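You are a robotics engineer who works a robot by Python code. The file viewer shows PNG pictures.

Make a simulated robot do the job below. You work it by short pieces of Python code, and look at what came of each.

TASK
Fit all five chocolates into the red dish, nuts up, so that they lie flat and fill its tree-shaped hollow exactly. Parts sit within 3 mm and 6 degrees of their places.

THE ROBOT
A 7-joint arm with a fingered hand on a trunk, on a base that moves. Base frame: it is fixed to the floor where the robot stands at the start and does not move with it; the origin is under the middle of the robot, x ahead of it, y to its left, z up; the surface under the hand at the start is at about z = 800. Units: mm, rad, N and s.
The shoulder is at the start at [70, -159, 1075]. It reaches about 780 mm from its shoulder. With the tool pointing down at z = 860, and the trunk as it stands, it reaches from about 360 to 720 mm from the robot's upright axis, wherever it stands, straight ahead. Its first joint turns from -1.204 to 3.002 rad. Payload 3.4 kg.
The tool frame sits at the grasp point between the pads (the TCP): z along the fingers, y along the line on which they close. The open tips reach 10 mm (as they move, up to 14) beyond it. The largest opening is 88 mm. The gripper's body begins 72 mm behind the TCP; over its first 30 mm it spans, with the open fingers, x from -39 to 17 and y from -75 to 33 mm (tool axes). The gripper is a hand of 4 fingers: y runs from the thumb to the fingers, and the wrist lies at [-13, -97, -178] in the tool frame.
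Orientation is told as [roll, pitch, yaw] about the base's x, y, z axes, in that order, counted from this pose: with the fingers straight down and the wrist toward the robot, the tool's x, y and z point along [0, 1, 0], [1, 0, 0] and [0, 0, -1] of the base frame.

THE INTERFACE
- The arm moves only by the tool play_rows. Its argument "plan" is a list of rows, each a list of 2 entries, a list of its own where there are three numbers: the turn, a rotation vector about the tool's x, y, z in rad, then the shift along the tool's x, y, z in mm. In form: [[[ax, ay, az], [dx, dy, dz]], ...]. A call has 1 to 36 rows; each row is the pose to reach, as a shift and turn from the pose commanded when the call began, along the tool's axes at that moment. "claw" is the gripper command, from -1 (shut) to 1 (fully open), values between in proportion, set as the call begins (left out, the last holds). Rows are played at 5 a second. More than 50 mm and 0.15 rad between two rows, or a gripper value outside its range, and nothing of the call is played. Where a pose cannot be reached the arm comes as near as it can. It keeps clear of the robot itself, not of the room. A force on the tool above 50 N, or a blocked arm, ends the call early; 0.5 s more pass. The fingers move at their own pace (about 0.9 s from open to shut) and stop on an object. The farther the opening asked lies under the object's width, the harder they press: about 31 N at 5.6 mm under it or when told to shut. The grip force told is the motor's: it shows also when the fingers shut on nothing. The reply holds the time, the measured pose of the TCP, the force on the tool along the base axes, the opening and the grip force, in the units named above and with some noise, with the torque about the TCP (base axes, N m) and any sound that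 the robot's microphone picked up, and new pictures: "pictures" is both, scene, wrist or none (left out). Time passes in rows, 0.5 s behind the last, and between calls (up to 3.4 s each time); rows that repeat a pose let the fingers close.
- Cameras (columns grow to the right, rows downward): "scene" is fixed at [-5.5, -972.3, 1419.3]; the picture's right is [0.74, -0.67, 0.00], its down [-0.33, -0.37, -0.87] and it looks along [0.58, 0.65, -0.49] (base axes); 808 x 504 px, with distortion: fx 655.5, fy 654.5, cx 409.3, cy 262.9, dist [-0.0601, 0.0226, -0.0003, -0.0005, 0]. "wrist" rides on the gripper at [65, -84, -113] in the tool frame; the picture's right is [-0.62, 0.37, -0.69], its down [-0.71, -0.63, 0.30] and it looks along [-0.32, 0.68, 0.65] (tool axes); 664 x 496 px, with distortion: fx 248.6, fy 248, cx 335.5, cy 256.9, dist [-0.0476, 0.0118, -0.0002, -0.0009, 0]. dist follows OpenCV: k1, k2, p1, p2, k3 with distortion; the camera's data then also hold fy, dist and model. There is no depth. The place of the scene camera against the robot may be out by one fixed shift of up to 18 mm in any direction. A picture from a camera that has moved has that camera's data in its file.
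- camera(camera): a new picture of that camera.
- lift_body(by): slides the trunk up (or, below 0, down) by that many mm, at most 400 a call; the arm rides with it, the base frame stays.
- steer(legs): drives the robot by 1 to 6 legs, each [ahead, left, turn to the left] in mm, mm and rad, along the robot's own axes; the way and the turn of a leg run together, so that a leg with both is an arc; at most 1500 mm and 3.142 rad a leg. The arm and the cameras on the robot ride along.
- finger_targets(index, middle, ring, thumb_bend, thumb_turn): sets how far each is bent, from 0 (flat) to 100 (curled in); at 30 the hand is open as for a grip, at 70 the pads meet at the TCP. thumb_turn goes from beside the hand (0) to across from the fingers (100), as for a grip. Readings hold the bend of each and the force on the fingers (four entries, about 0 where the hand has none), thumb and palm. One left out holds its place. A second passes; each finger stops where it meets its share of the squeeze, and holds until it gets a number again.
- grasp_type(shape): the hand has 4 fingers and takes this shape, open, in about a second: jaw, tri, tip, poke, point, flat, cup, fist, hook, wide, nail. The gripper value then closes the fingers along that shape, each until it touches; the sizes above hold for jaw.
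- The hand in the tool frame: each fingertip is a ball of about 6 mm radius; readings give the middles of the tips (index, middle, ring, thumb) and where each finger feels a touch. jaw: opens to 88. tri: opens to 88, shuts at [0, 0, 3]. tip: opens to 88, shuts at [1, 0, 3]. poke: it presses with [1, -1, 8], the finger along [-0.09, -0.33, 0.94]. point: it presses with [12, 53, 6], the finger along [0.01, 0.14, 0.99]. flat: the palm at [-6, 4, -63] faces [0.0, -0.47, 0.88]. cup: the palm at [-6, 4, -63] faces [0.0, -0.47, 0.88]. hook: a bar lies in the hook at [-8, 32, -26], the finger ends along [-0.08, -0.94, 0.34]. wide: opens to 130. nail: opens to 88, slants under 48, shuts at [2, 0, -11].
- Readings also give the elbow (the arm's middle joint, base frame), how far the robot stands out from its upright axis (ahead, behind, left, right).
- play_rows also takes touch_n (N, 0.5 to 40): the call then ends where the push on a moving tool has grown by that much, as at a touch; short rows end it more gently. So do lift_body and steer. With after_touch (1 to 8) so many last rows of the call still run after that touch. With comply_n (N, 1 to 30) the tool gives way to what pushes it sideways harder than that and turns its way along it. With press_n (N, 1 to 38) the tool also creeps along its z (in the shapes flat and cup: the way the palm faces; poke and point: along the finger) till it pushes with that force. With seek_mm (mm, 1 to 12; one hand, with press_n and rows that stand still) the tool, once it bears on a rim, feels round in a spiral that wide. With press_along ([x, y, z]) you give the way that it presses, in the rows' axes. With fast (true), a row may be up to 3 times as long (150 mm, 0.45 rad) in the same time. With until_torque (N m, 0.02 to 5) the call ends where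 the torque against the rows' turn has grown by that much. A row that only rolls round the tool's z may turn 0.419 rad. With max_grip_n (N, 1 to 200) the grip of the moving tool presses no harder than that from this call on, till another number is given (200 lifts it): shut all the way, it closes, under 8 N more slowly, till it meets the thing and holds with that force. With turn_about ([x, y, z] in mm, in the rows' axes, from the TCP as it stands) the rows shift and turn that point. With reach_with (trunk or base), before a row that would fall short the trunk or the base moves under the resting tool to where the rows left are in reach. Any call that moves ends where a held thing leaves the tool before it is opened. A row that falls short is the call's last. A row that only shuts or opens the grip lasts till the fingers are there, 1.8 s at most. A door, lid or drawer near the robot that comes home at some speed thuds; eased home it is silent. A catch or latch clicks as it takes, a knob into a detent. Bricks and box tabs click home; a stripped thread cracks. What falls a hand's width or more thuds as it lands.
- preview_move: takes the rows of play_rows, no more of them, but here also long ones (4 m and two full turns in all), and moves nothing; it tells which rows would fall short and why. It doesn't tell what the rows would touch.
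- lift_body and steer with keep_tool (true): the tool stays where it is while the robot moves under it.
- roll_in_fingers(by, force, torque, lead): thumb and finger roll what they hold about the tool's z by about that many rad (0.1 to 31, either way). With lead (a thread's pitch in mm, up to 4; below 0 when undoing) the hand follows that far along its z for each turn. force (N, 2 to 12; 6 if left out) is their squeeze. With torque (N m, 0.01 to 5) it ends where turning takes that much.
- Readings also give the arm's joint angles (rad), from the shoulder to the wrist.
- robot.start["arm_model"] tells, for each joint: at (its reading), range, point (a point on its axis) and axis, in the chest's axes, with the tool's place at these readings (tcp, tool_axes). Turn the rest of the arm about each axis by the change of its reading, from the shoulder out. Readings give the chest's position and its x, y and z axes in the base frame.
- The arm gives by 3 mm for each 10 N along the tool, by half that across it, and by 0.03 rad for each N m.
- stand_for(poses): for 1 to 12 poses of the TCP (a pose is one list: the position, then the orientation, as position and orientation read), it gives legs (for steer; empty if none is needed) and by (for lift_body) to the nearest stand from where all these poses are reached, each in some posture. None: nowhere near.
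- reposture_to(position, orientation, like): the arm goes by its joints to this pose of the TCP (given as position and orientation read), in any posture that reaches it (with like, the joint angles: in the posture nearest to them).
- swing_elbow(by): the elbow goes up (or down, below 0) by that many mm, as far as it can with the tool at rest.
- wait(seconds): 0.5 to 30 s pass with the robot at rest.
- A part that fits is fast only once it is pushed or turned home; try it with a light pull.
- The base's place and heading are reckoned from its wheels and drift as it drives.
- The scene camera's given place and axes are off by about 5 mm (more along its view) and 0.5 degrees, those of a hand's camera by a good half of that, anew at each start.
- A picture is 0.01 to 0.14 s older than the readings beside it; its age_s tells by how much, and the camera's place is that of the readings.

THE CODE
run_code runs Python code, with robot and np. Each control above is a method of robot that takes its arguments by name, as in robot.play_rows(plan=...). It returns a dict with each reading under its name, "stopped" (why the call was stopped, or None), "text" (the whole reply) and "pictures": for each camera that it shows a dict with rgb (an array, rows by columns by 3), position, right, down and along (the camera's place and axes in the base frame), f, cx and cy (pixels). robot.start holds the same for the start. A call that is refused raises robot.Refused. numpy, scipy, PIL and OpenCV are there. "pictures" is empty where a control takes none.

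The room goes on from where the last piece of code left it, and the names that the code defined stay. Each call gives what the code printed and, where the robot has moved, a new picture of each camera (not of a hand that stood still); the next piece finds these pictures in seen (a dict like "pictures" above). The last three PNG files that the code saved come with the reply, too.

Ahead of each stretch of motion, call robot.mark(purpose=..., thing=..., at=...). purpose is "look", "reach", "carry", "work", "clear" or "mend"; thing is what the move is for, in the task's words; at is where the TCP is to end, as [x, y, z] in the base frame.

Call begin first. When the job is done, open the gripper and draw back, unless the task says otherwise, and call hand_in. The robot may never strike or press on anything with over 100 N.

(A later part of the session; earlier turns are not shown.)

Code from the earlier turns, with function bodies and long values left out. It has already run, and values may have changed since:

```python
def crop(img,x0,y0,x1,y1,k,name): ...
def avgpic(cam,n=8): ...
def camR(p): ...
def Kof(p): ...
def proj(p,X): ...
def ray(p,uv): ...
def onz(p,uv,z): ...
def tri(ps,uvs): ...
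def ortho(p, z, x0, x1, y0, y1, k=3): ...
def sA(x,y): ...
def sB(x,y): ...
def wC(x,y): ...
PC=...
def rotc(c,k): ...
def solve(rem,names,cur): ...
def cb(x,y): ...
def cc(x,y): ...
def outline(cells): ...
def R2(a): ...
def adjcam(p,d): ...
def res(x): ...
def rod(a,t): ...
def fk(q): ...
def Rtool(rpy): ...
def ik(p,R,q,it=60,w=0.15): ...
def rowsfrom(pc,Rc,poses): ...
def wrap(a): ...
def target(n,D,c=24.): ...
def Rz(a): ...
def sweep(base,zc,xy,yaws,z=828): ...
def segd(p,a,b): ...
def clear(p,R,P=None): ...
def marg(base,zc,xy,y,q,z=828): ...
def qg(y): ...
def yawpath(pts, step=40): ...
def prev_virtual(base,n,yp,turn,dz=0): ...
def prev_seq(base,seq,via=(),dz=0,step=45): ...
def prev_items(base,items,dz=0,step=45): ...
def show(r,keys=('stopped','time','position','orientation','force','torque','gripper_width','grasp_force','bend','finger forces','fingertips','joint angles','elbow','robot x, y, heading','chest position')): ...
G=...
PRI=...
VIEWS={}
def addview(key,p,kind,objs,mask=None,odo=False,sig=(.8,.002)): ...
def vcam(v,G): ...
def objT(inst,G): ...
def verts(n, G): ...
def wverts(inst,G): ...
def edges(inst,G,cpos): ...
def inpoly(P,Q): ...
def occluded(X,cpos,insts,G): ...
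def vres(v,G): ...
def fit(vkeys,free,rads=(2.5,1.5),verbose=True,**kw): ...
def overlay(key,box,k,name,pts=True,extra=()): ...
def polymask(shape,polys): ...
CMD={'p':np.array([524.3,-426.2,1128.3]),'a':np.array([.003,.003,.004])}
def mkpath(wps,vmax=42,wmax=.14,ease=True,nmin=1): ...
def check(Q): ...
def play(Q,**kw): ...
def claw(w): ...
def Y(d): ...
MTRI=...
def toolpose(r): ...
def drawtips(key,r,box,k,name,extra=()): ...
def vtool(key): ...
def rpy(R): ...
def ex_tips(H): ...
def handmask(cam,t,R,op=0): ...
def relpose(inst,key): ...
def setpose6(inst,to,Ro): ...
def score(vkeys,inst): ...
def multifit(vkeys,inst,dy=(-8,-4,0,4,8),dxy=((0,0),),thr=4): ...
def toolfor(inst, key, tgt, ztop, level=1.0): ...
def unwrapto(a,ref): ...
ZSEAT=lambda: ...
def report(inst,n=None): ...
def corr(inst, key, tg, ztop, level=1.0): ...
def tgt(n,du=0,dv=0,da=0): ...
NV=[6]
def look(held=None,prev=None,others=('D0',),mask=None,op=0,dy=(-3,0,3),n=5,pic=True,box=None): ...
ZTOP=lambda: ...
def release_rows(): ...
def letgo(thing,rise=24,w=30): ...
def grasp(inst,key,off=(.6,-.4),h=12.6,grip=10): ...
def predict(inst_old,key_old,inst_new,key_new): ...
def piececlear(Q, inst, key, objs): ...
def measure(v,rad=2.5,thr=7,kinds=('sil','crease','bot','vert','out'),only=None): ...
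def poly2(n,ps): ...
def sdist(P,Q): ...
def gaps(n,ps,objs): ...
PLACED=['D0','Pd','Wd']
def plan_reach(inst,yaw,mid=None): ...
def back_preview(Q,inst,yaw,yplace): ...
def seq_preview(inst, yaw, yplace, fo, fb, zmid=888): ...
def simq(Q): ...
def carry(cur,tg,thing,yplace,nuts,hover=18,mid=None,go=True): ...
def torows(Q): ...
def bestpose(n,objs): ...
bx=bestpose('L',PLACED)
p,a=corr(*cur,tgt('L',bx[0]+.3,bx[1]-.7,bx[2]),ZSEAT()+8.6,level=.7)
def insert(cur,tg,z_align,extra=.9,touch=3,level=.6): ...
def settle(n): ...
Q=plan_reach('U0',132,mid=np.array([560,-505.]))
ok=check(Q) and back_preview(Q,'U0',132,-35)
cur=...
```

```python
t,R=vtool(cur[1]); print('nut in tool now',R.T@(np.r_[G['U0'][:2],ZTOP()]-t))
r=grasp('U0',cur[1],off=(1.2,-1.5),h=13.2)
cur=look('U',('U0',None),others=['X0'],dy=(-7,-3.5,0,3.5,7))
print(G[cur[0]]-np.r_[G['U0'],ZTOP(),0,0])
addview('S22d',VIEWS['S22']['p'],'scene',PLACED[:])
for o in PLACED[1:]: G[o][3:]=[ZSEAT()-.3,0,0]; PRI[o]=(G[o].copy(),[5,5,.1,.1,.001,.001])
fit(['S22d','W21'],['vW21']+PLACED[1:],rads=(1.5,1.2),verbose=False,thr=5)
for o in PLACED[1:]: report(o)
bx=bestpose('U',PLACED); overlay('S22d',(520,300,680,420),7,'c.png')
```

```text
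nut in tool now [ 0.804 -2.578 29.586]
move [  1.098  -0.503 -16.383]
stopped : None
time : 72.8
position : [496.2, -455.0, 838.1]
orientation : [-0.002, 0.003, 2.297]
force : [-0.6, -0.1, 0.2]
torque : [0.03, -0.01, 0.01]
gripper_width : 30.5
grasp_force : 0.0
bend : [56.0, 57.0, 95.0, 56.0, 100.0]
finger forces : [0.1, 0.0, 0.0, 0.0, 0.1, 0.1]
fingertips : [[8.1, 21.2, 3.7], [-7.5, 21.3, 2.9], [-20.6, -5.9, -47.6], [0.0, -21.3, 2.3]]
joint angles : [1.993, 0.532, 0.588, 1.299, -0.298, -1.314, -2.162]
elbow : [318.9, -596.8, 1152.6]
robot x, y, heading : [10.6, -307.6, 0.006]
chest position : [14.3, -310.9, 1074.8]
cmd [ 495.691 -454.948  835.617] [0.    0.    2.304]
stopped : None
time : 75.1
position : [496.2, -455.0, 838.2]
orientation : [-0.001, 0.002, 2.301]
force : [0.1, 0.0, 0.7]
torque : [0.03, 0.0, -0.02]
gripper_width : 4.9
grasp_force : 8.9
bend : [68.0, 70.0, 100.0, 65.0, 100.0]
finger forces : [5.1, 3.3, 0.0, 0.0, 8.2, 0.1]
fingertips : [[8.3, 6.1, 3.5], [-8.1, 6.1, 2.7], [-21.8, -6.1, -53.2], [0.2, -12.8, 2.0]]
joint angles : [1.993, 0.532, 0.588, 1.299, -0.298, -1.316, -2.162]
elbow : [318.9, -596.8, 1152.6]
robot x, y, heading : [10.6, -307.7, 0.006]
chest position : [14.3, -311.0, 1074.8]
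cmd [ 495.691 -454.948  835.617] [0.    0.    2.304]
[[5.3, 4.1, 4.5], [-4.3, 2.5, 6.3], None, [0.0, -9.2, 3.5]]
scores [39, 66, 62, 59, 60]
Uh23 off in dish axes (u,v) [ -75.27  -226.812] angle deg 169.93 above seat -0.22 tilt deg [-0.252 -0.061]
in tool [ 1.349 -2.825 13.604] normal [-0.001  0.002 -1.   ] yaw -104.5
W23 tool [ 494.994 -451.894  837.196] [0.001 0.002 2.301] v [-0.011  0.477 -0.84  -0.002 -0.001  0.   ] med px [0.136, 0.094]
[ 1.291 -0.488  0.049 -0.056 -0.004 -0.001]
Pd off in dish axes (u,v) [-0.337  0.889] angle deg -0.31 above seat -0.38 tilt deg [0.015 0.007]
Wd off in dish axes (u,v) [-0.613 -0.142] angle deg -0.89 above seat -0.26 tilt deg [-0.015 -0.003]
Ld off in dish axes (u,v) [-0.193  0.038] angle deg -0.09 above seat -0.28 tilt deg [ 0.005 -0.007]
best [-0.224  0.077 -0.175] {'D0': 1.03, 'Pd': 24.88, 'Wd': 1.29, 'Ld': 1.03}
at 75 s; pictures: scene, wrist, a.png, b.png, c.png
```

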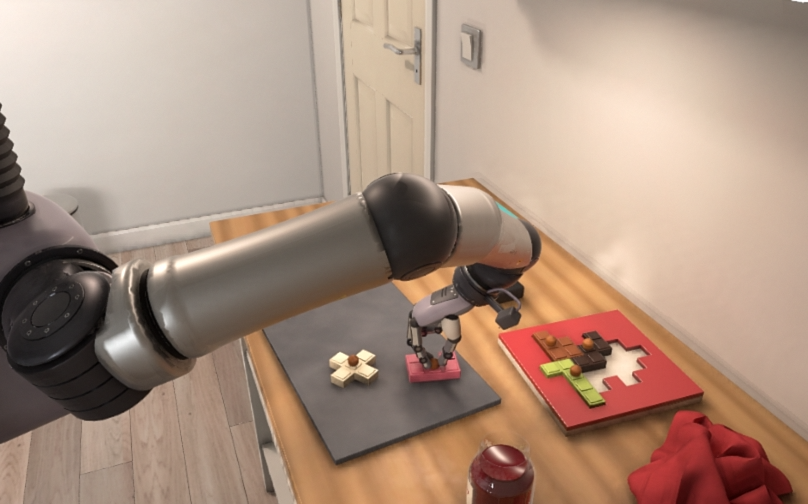

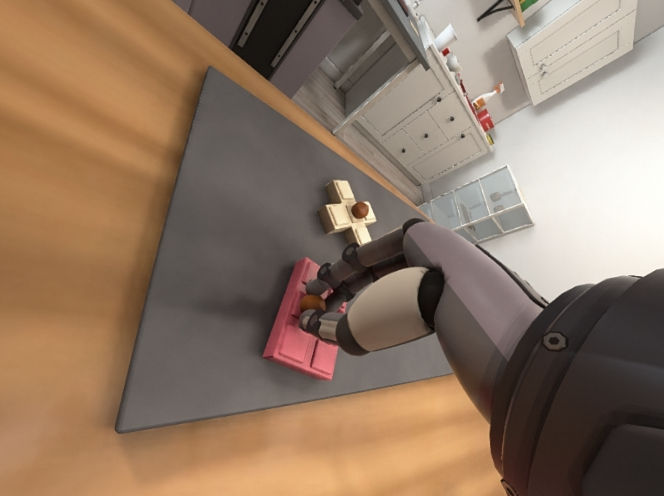

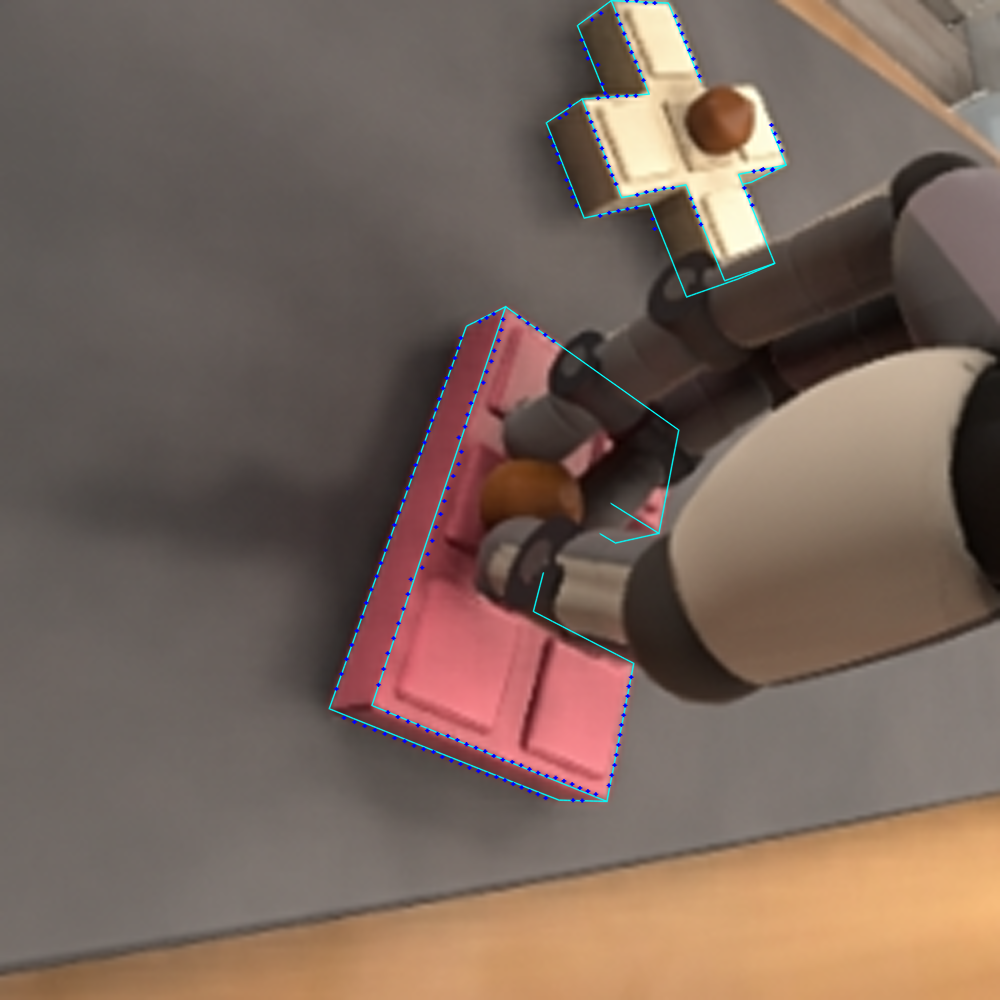

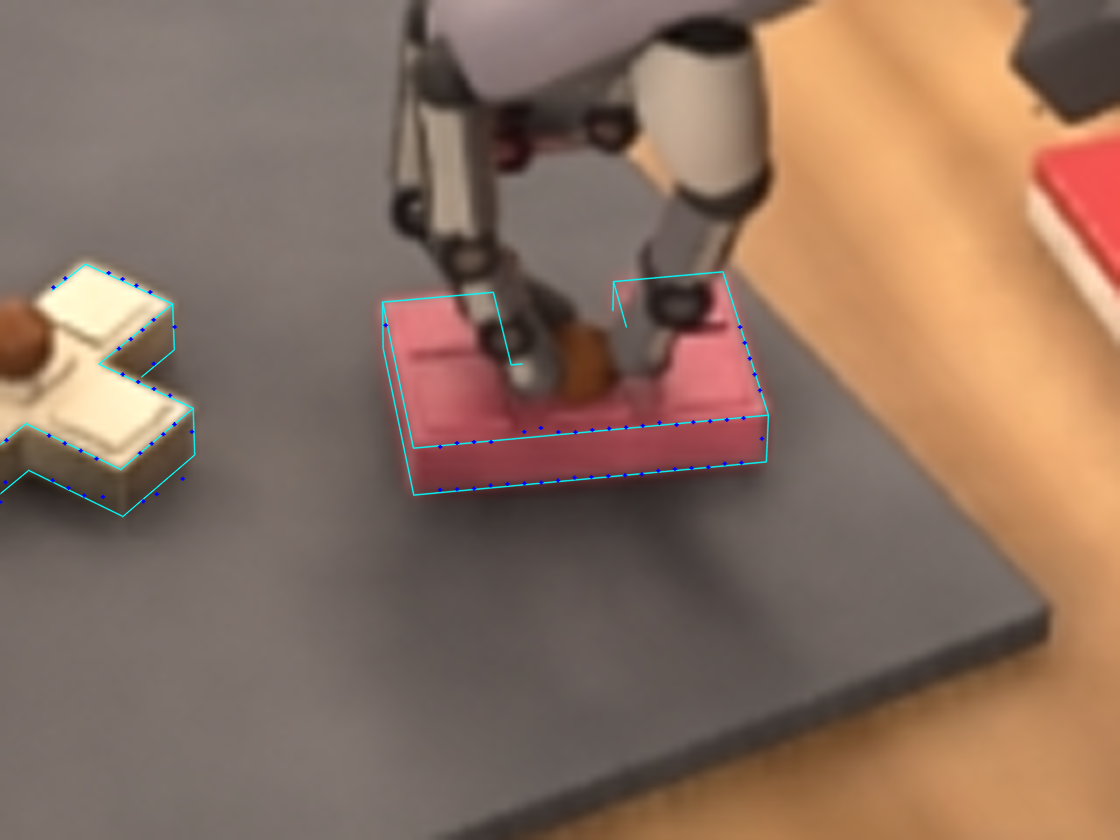

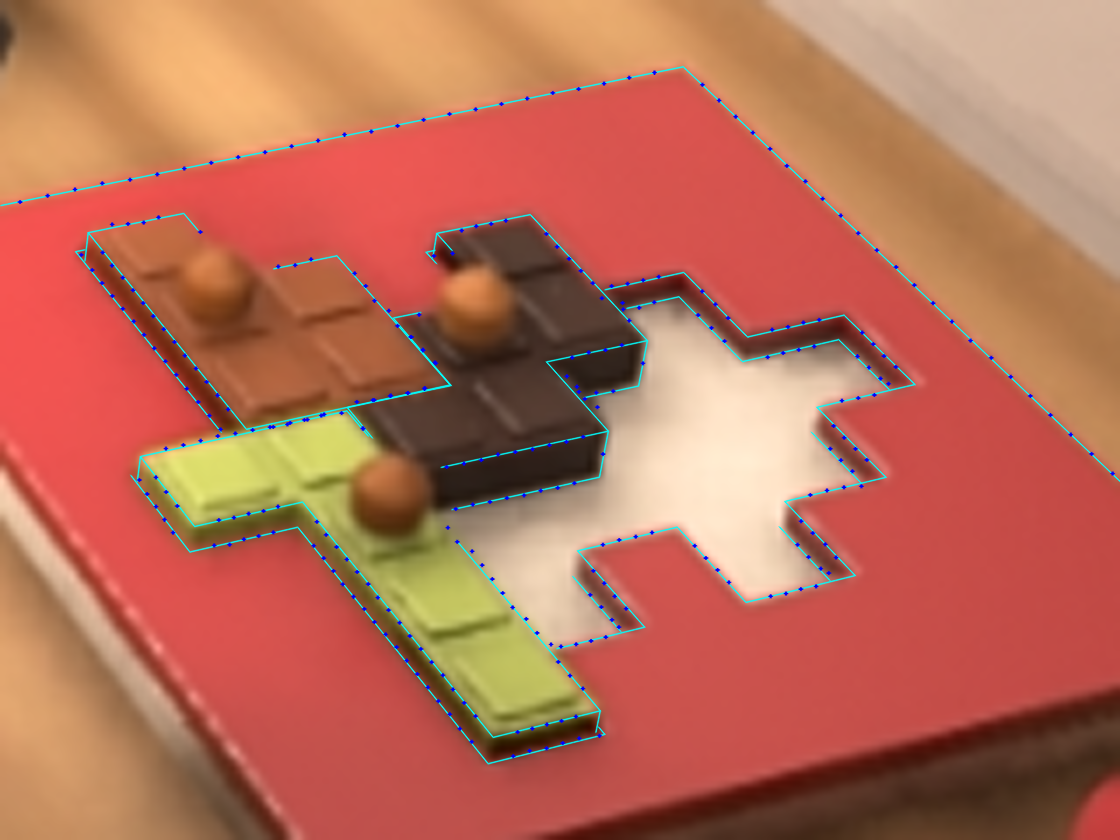

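```python
robot.mark(purpose='carry',thing='pink U-shaped chocolate',at=[*tgt('U')[:2].round(1).tolist(),836])
Q=mkpath([(CMD['p']+[0,0,22],CMD['a'])],vmax=10); r=play(Q); print(r.get('touch'))
cur=look('U',cur,others=['X0'],dy=(-4,0,4))
```

```text
stopped : None
time : 76.6
position : [496.4, -455.6, 858.7]
orientation : [-0.001, 0.002, 2.301]
force : [-0.6, -0.5, -0.3]
torque : [0.02, -0.06, 0.0]
gripper_width : 4.5
grasp_force : 10.0
bend : [66.0, 69.0, 100.0, 65.0, 100.0]
finger forces : [7.8, 7.0, 0.0, 0.1, 9.5, 0.0]
fingertips : [[6.7, 7.4, 3.8], [-7.0, 5.9, 4.2], [-21.6, -3.9, -54.8], [0.3, -11.6, 1.8]]
joint angles : [2.04, 0.541, 0.59, 1.312, -0.295, -1.347, -2.142]
elbow : [316.1, -598.1, 1163.8]
robot x, y, heading : [10.6, -307.6, 0.006]
chest position : [14.3, -311.0, 1074.8]
cmd [ 495.691 -454.948  857.617] [0.    0.    2.304]
[[5.3, 4.7, 5.9], [-4.3, 4.3, 8.4], None, [-0.3, -8.1, 2.5]]
scores [61, 60, 61]
Uh24 off in dish axes (u,v) [ -74.151 -226.615] angle deg 170.12 above seat 20.81 tilt deg [-4.936 -0.99 ]
in tool [ 1.845 -2.838 13.438] normal [-0.045  0.074 -0.996] yaw -104.84
W24 tool [ 495.076 -452.684  858.06 ] [-0.001  0.002  2.3  ] v [ 0.07   1.376 -0.161  0.001  0.    -0.002] med px [0.166, 0.118]
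at 77 s; pictures: scene, wrist, a.png, b.png
```

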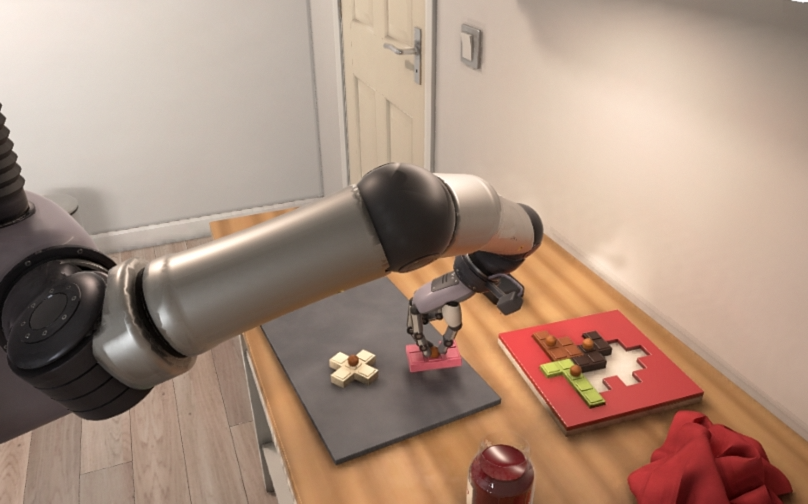

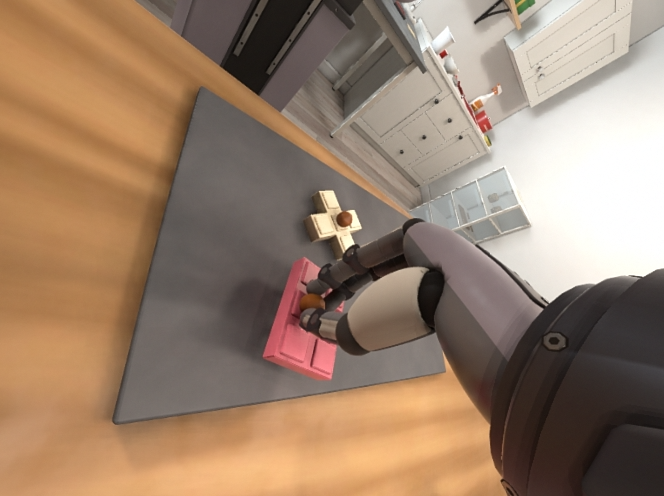

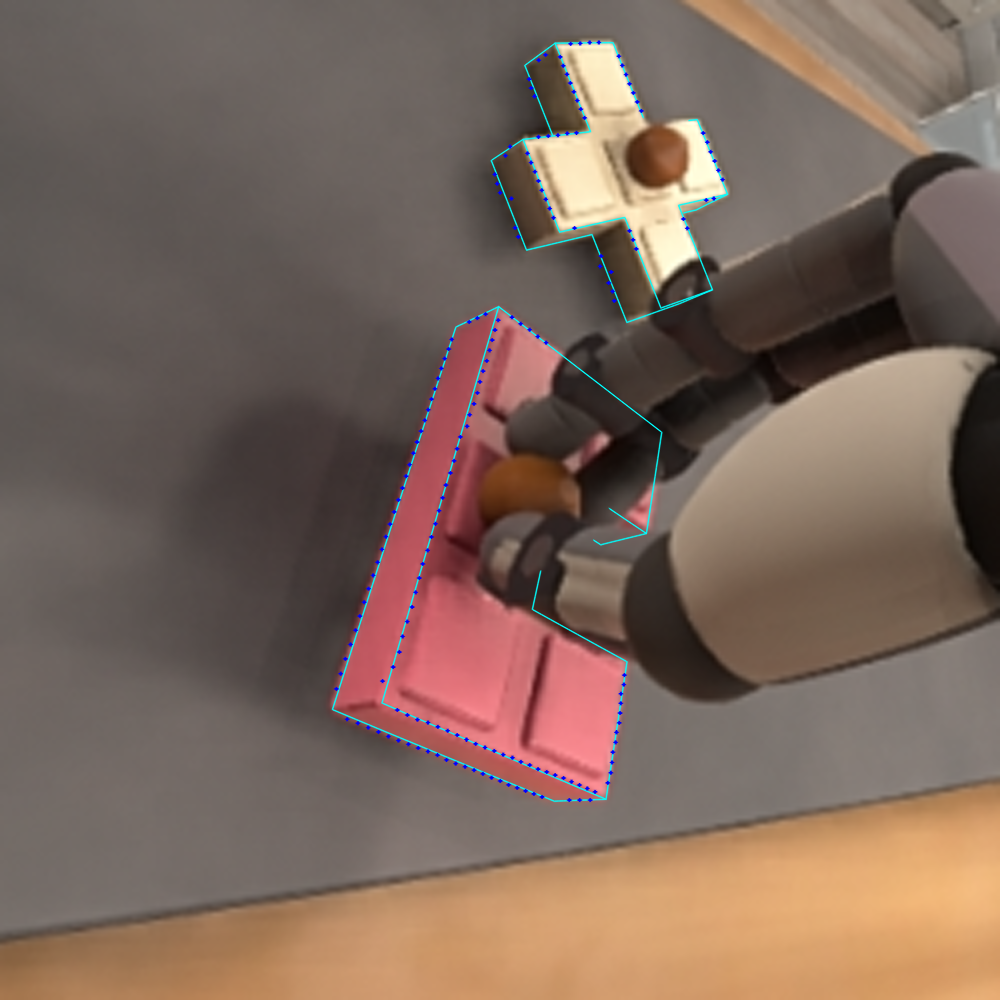

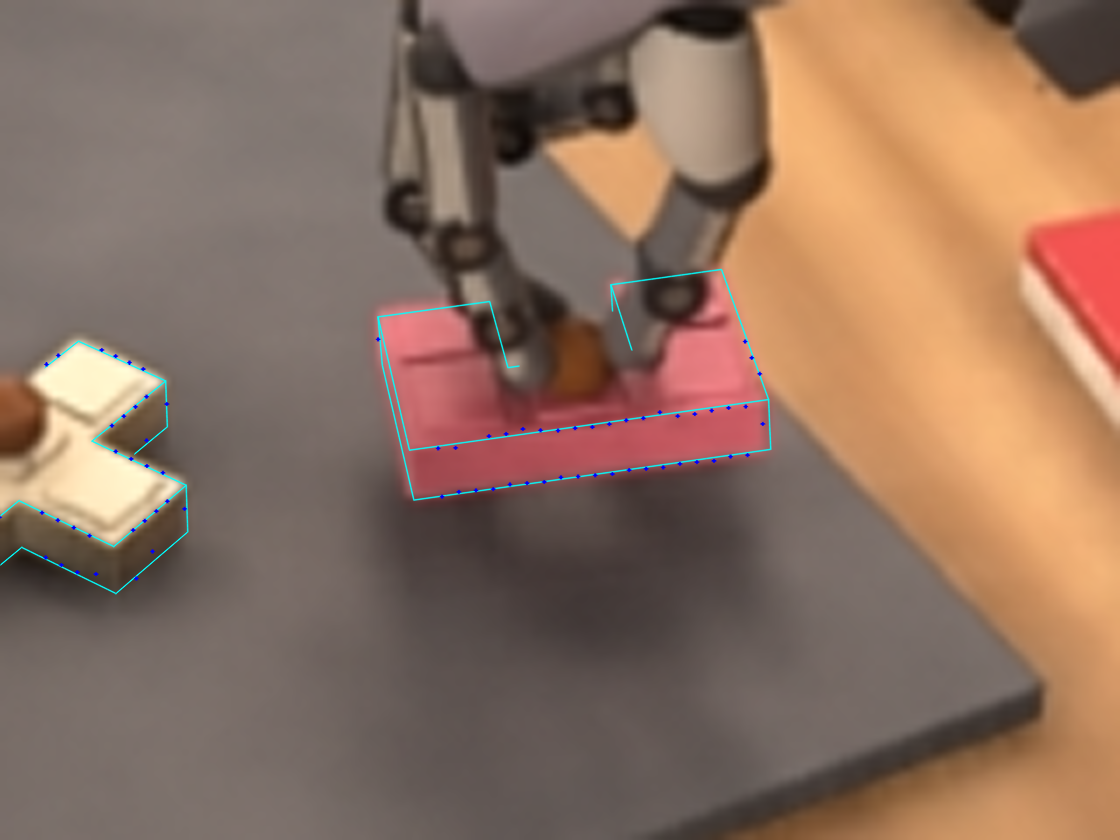

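```python
def carry(cur,tg,thing,yplace,nuts,hover=18,mid=None,go=True,level=0):
    p,Rt=toolfor(*cur,tg,ZSEAT()+hover,level=level); a=unwrapto(rpy(Rt),np.radians(yplace)); p=p+[0,-.5,-1.5]
    if not level: a[:2]=0
    p0=CMD['p'].copy(); a0=CMD['a'].copy(); d=p[:2]-p0[:2]; e=d/np.linalg.norm(d); da=a-a0
    Q=mkpath(([(p0+[0,0,18],a0)] if p0[2]<845 else [])+[(np.r_[p0[:2]+e*22,882],a0+da*.09),(np.r_[(p0[:2]+d*.55) if mid is None else mid,895],a0+da*.55),(np.r_[p[:2]-e*10,884],a-da*.02),(p,a)],vmax=34,wmax=.13)
    cl=piececlear(Q,*cur,nuts); print('to',p,np.degrees(a),'over nuts',cl)
    if check(Q) and cl>8 and go:
        robot.mark(purpose='carry',thing=thing,at=[*tg[:2].round(1).tolist(),836])
        r=play(Q); print(r.get('touch')); return True
if carry(cur,tgt('U',1.5,1.5),'pink U-shaped chocolate',-38,['X0','Pd','Wd','Ld'],hover=20):
    cur=look('U',cur,others=PLACED,dy=(-5,0,5)); print(gaps('U',G[cur[0]][:3],PLACED))
```

```text
to [ 675.513 -620.354  855.753] [  0.      0.    -38.315] over nuts -8.13694647768341
rows 26 clearance {'gun': 75, 'jar': 100, 'cloth': 77, 'wall': 99}
every row is in reach
at 77 s; pictures: scene, wrist
```

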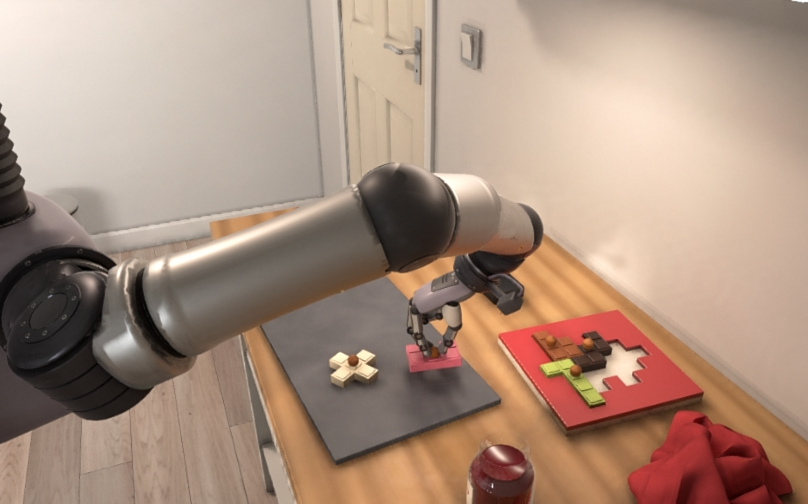

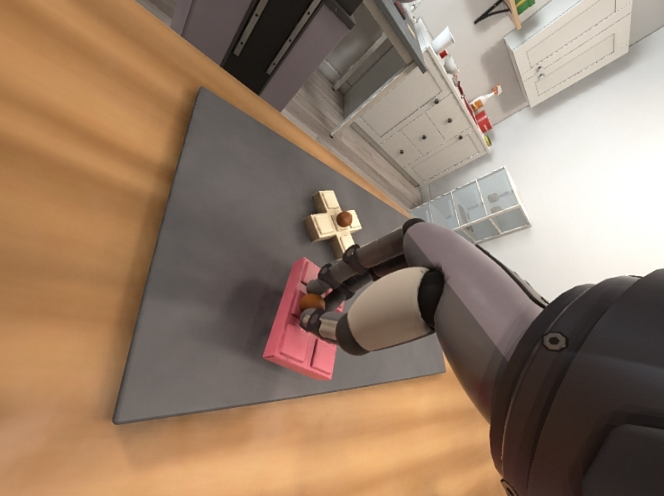

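```python
def piececlear(Q,inst,key,objs,rad=11):
    tr,Rr=relpose(inst,key); n=inst[0]; pts=np.array([[24*(a+i),24*(b+j),-12] for a,b in PC[n] for i in np.linspace(-.5,.5,5) for j in np.linspace(-.5,.5,5)]); mn=1e3
    QQ=np.r_[[np.r_[CMD['p'],CMD['a']]],Q]; QQ=np.concatenate([np.linspace(a,b,5)[1:] for a,b in zip(QQ[:-1],QQ[1:])])
    for q in QQ:
        X=q[:3]+(tr+pts@Rr.T)@Rtool(q[3:]).T
        for o in objs:
            m=np.linalg.norm(X[:,:2]-G[o][:2],axis=1)<rad
            if m.any(): mn=min(mn,X[m,2].min()-(ZTOP()+17))
    return mn
def carry(cur,tg,thing,yplace,nuts,hover=18,mid=None,go=True,level=0):
    p,Rt=toolfor(*cur,tg,ZSEAT()+hover,level=level); a=unwrapto(rpy(Rt),np.radians(yplace)); p=p+[0,-.5,-1.5]
    if not level: a[:2]=0
    p0=CMD['p'].copy(); a0=CMD['a'].copy(); d=p[:2]-p0[:2]; e=d/np.linalg.norm(d); da=a-a0
    Q=mkpath(([(p0+[0,0,18],a0)] if p0[2]<845 else [])+[(np.r_[p0[:2]+e*22,882],a0+da*.09),(np.r_[(p0[:2]+d*.55) if mid is None else mid,895],a0+da*.55),(np.r_[p[:2]-e*14,890],a-da*.04),(np.r_[p[:2],874],a),(p,a)],vmax=32,wmax=.13)
    cl=piececlear(Q,*cur,nuts); print('to',p,np.degrees(a),'over nuts',cl)
    if check(Q) and cl>8 and go:
        robot.mark(purpose='carry',thing=thing,at=[*tg[:2].round(1).tolist(),836])
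        r=play(Q); print(r.get('touch')); return True
if carry(cur,tgt('U',1.5,2),'pink U-shaped chocolate',-38,['X0','Pd','Wd','Ld'],hover=20):
    cur=look('U',cur,others=PLACED,dy=(-5,0,5)); print(gaps('U',G[cur[0]][:3],PLACED))
```

```text
to [ 675.971 -620.554  855.753] [  0.      0.    -38.315] over nuts 12.25588680114845
rows 26 clearance {'gun': 75, 'jar': 100, 'cloth': 77, 'wall': 98}
every row is in reach
stopped : None
time : 82.5
position : [675.1, -621.5, 858.5]
orientation : [0.0, -0.004, -0.666]
force : [-0.6, -0.4, 0.3]
torque : [-0.01, -0.01, -0.02]
gripper_width : 3.4
grasp_force : 9.8
bend : [68.0, 70.0, 100.0, 65.0, 100.0]
finger forces : [6.7, 5.5, 0.1, 0.0, 9.2, 0.0]
fingertips : [[6.7, 7.4, 3.8], [-8.2, 5.0, 2.6], [-21.6, -3.9, -54.8], [0.5, -12.9, 3.3]]
joint angles : [1.965, -0.108, -0.585, 1.101, 0.471, -0.417, 0.3]
elbow : [350.6, -450.8, 1161.8]
robot x, y, heading : [10.6, -307.6, 0.006]
chest position : [14.5, -310.7, 1074.8]
cmd [ 675.971 -620.554  855.753] [ 0.     0.    -0.669]
[[4.0, 3.8, 4.3], [-3.8, 2.2, 6.4], None, [-0.5, -8.7, 2.6]]
scores [89, 89, 56]
Uh25 off in dish axes (u,v) [1.108 1.882] angle deg -0.32 above seat 18.81 tilt deg [ 5.625 -0.109]
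in tool [ 2.268 -3.989 14.078] normal [-0.079  0.064 -0.995] yaw -104.38
W25 tool [ 676.602 -620.633  856.724] [-0.001 -0.005 -0.666] v [ 0.135  0.379 -0.053 -0.002  0.001 -0.001] med px [0.166, 0.113]
{'D0': -0.75, 'Pd': 26.16, 'Wd': 2.64, 'Ld': 2.74}
at 82 s; pictures: scene, wrist, a.png, b.png
```

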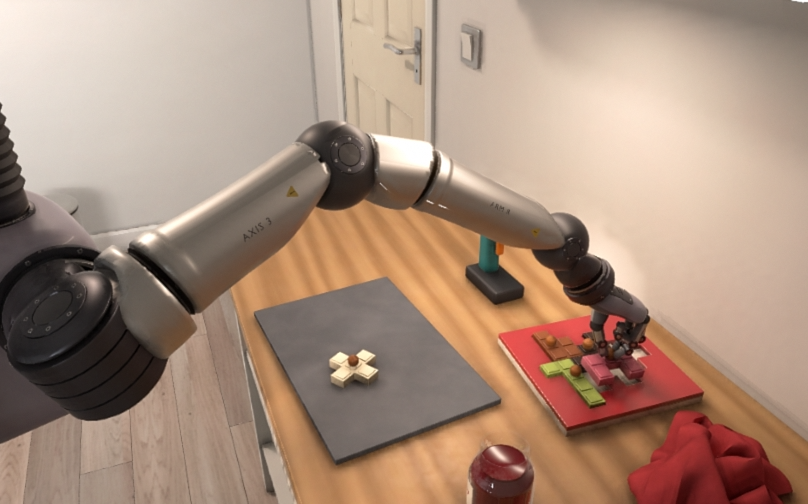

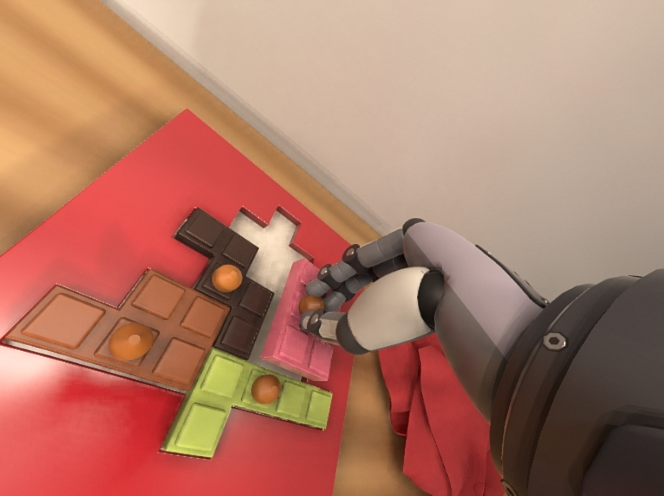

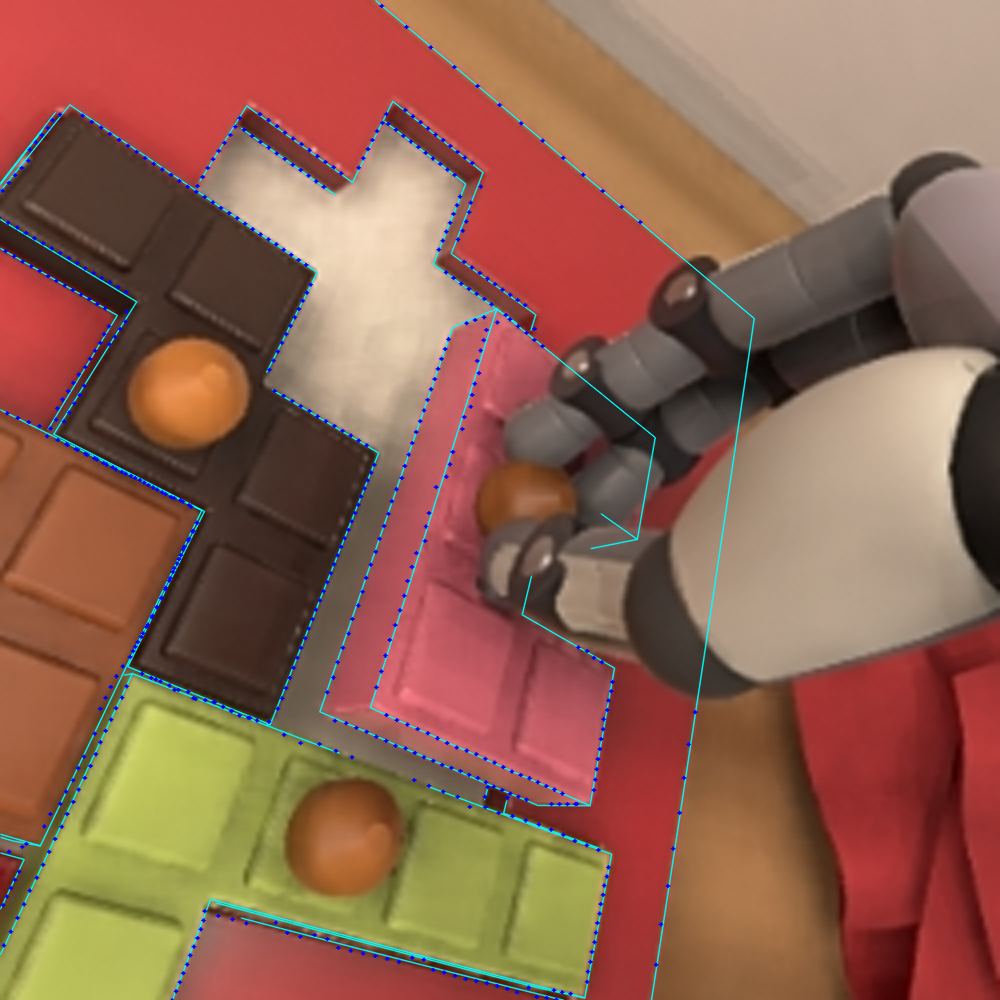

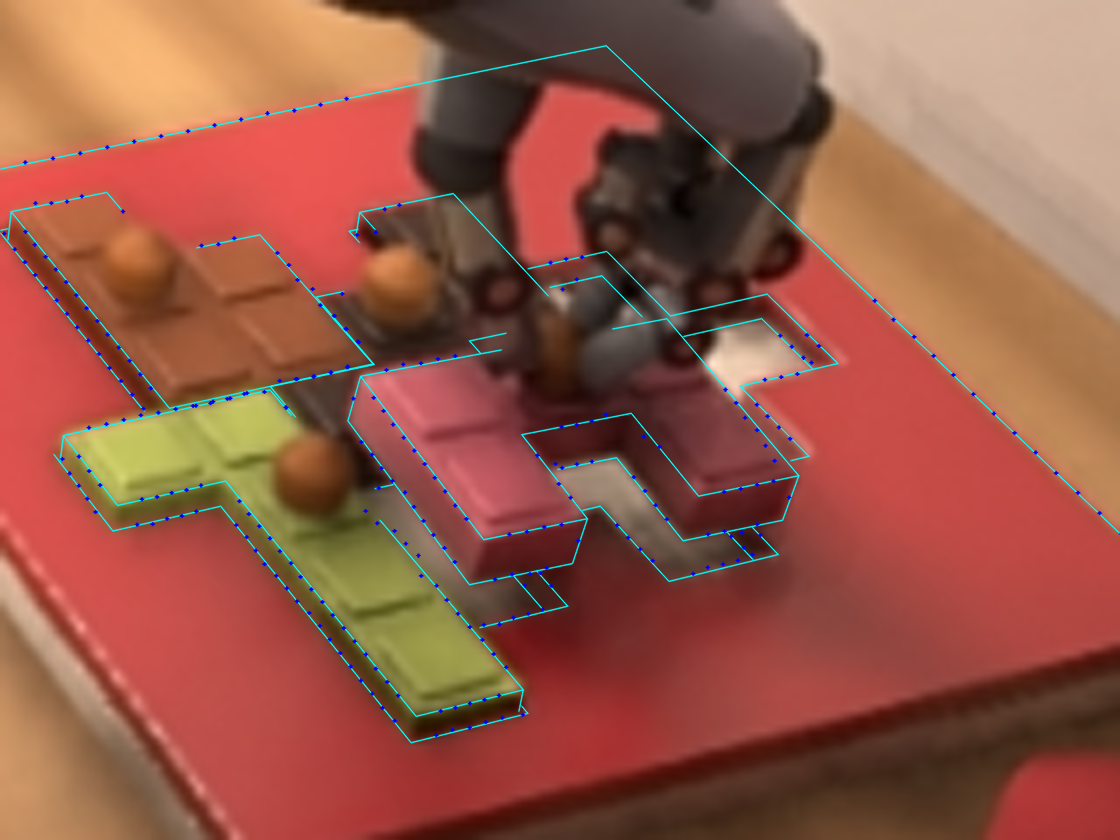

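```python
p,a=corr(*cur,tgt('U',.9,1.2,-.2),ZSEAT()+9.2,level=1); print(p-CMD['p'],np.degrees(a),clear(p,Rtool(a)))
a0=CMD['a'].copy(); p0=CMD['p'].copy()
Q=np.array([np.r_[p0+(p-p0)*[f,f,g],a0+(a-a0)*f] for f,g in ((.5,.15),(1,.35),(1,.7),(1,1))]); assert check(Q); r=play(Q,touch_n=3); print(r.get('touch'))
cur=look('U',cur,others=PLACED,dy=(-1.5,0,1.5)); print(gaps('U',G[cur[0]][:3],PLACED))
```

```text
[-0.509  1.869 -9.266] [ -4.486  -3.399 -38.063] {'gun': np.float64(61.53768998729086), 'jar': np.float64(180.66186285342707), 'cloth': np.float64(79.26639972992652), 'wall': np.float64(101.26561252072031)}
rows 4 clearance {'gun': 62, 'jar': 181, 'cloth': 79, 'wall': 100}
every row is in reach
stopped : None
time : 83.7
position : [675.0, -620.0, 848.4]
orientation : [-0.08, -0.062, -0.662]
force : [-0.2, -1.1, 0.2]
torque : [-0.02, 0.02, -0.01]
gripper_width : 3.4
grasp_force : 9.4
bend : [68.0, 70.0, 100.0, 65.0, 100.0]
finger forces : [6.5, 5.3, 0.1, 0.0, 9.2, 0.0]
fingertips : [[6.7, 7.4, 3.8], [-8.2, 5.0, 2.6], [-21.6, -3.9, -54.8], [-1.1, -11.5, 2.5]]
joint angles : [1.909, -0.195, -0.67, 1.115, 0.449, -0.387, 0.379]
elbow : [353.0, -429.9, 1144.7]
robot x, y, heading : [10.6, -307.7, 0.006]
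chest position : [14.6, -310.7, 1074.8]
cmd [ 675.463 -618.685  846.487] [-0.078 -0.059 -0.664]
[[4.9, 4.4, 3.9], [-3.9, 3.3, 5.7], None, [0.2, -8.9, 2.9]]
scores [87, 87, 87]
Uh26 off in dish axes (u,v) [1.17  1.547] angle deg -0.35 above seat 9.37 tilt deg [0.541 0.43 ]
in tool [ 2.544 -4.093 13.85 ] normal [-0.084  0.072 -0.994] yaw -104.33
W26 tool [ 676.263 -619.463  847.424] [-0.081 -0.061 -0.663] v [ 1.653  0.218 -0.175 -0.002  0.001  0.002] med px [0.175, 0.129]
{'D0': -0.41, 'Pd': 26.21, 'Wd': 2.71, 'Ld': 2.39}
at 84 s; pictures: scene, wrist, a.png, b.png
```

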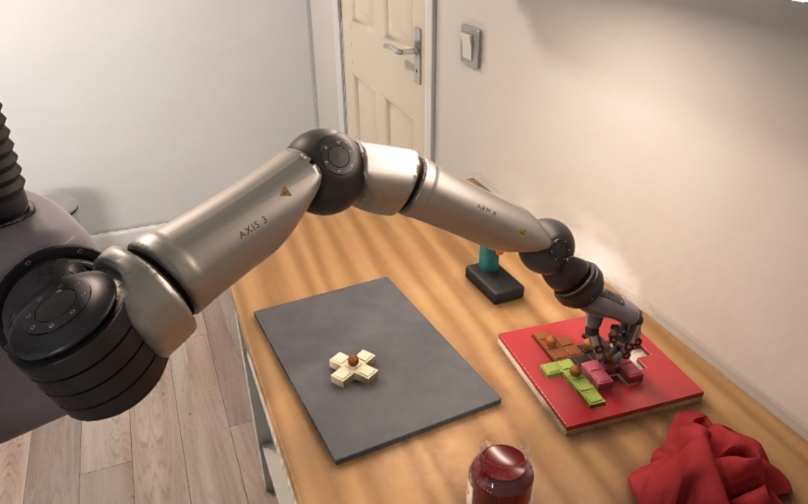

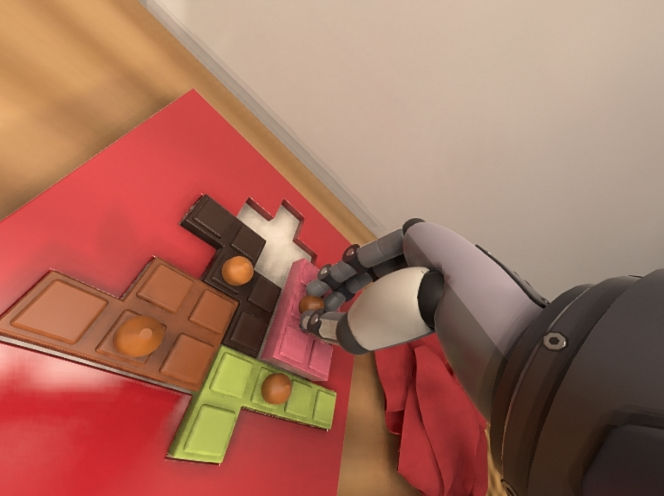

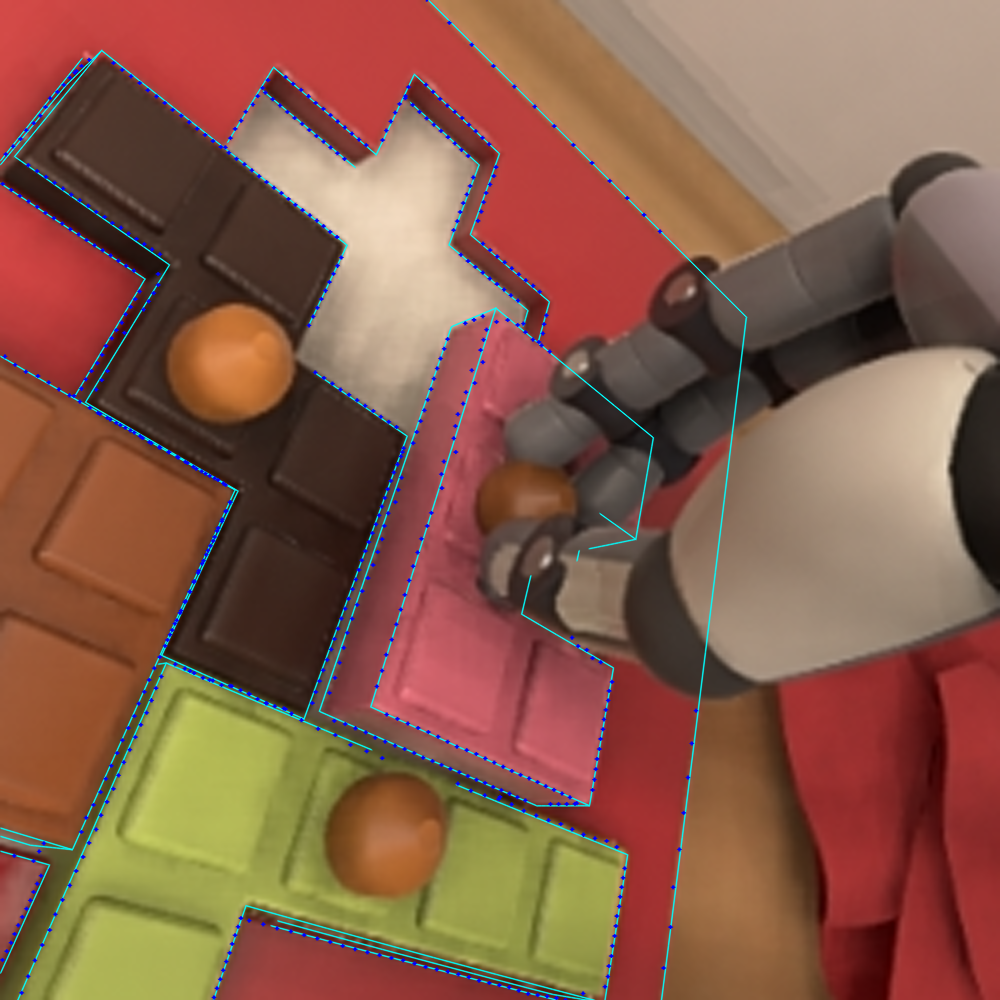

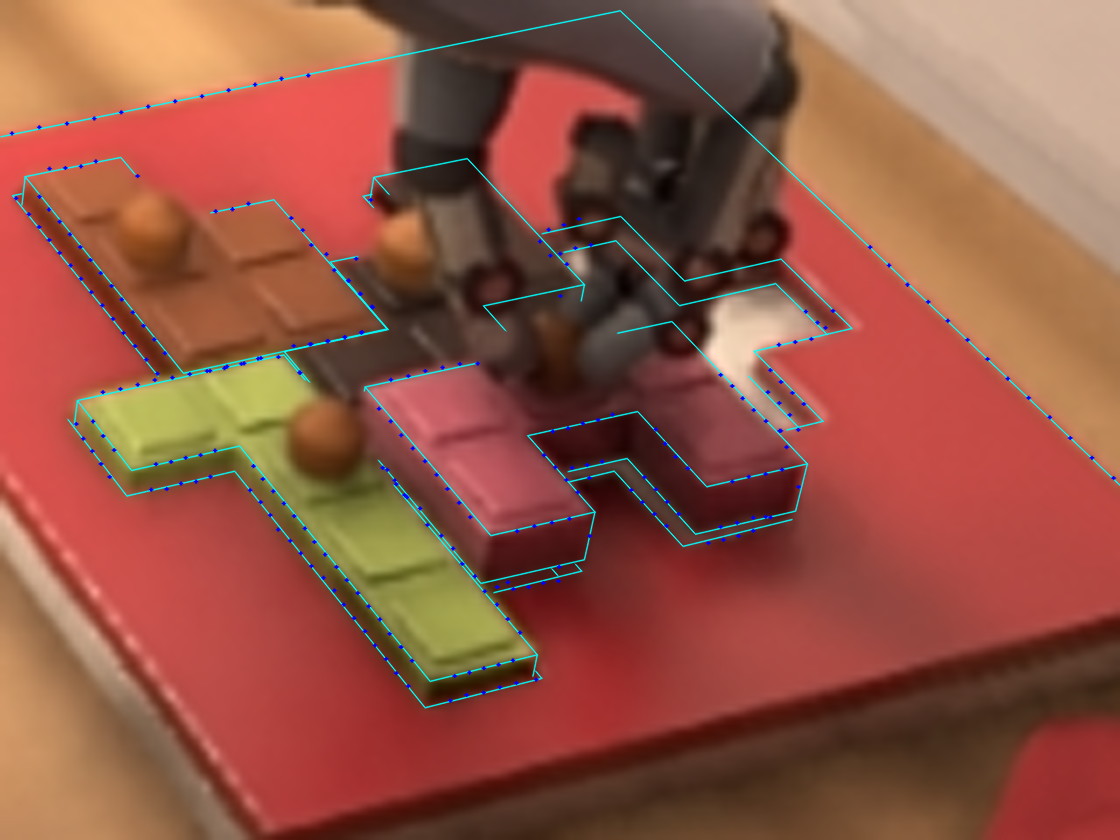

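```python
r=insert(cur,tgt('U',-.2,-.25,-.1),8.6)
cur=look('U',cur,others=PLACED,dy=(0,)); print(gaps('U',G[cur[0]][:3],PLACED))
```

```text
stopped : None
time : 85.3
position : [674.1, -616.7, 838.8]
orientation : [-0.081, -0.069, -0.665]
force : [-0.7, -0.3, 0.2]
torque : [-0.02, -0.04, 0.01]
gripper_width : 3.9
grasp_force : 9.9
bend : [68.0, 70.0, 100.0, 65.0, 100.0]
finger forces : [7.0, 5.3, 0.0, 0.1, 9.5, 0.0]
fingertips : [[6.7, 7.4, 3.8], [-8.2, 5.0, 2.6], [-21.6, -3.9, -54.8], [-0.4, -12.2, 2.5]]
joint angles : [1.887, -0.209, -0.675, 1.121, 0.452, -0.363, 0.396]
elbow : [353.1, -426.0, 1140.1]
robot x, y, heading : [10.6, -307.7, 0.006]
chest position : [14.5, -310.7, 1074.8]
[[4.9, 4.2, 4.2], [-4.7, 3.1, 5.9], None, [0.3, -9.5, 3.6]] cmd [ 674.313 -616.623  836.24 ]
scores [69]
Uh27 off in dish axes (u,v) [-1.277  0.247] angle deg -0.89 above seat -0.5 tilt deg [-0.203  0.796]
in tool [ 2.608 -3.921 14.119] normal [-0.07   0.079 -0.994] yaw -103.84
W27 tool [ 675.767 -616.534  837.847] [-0.081 -0.07  -0.662] v [ 0.982  0.129  0.792 -0.001 -0.     0.   ] med px [0.215, 0.129]
{'D0': 0.77, 'Pd': 23.43, 'Wd': 0.36, 'Ld': 0.76}
at 85 s; pictures: scene, wrist, a.png, b.png
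```

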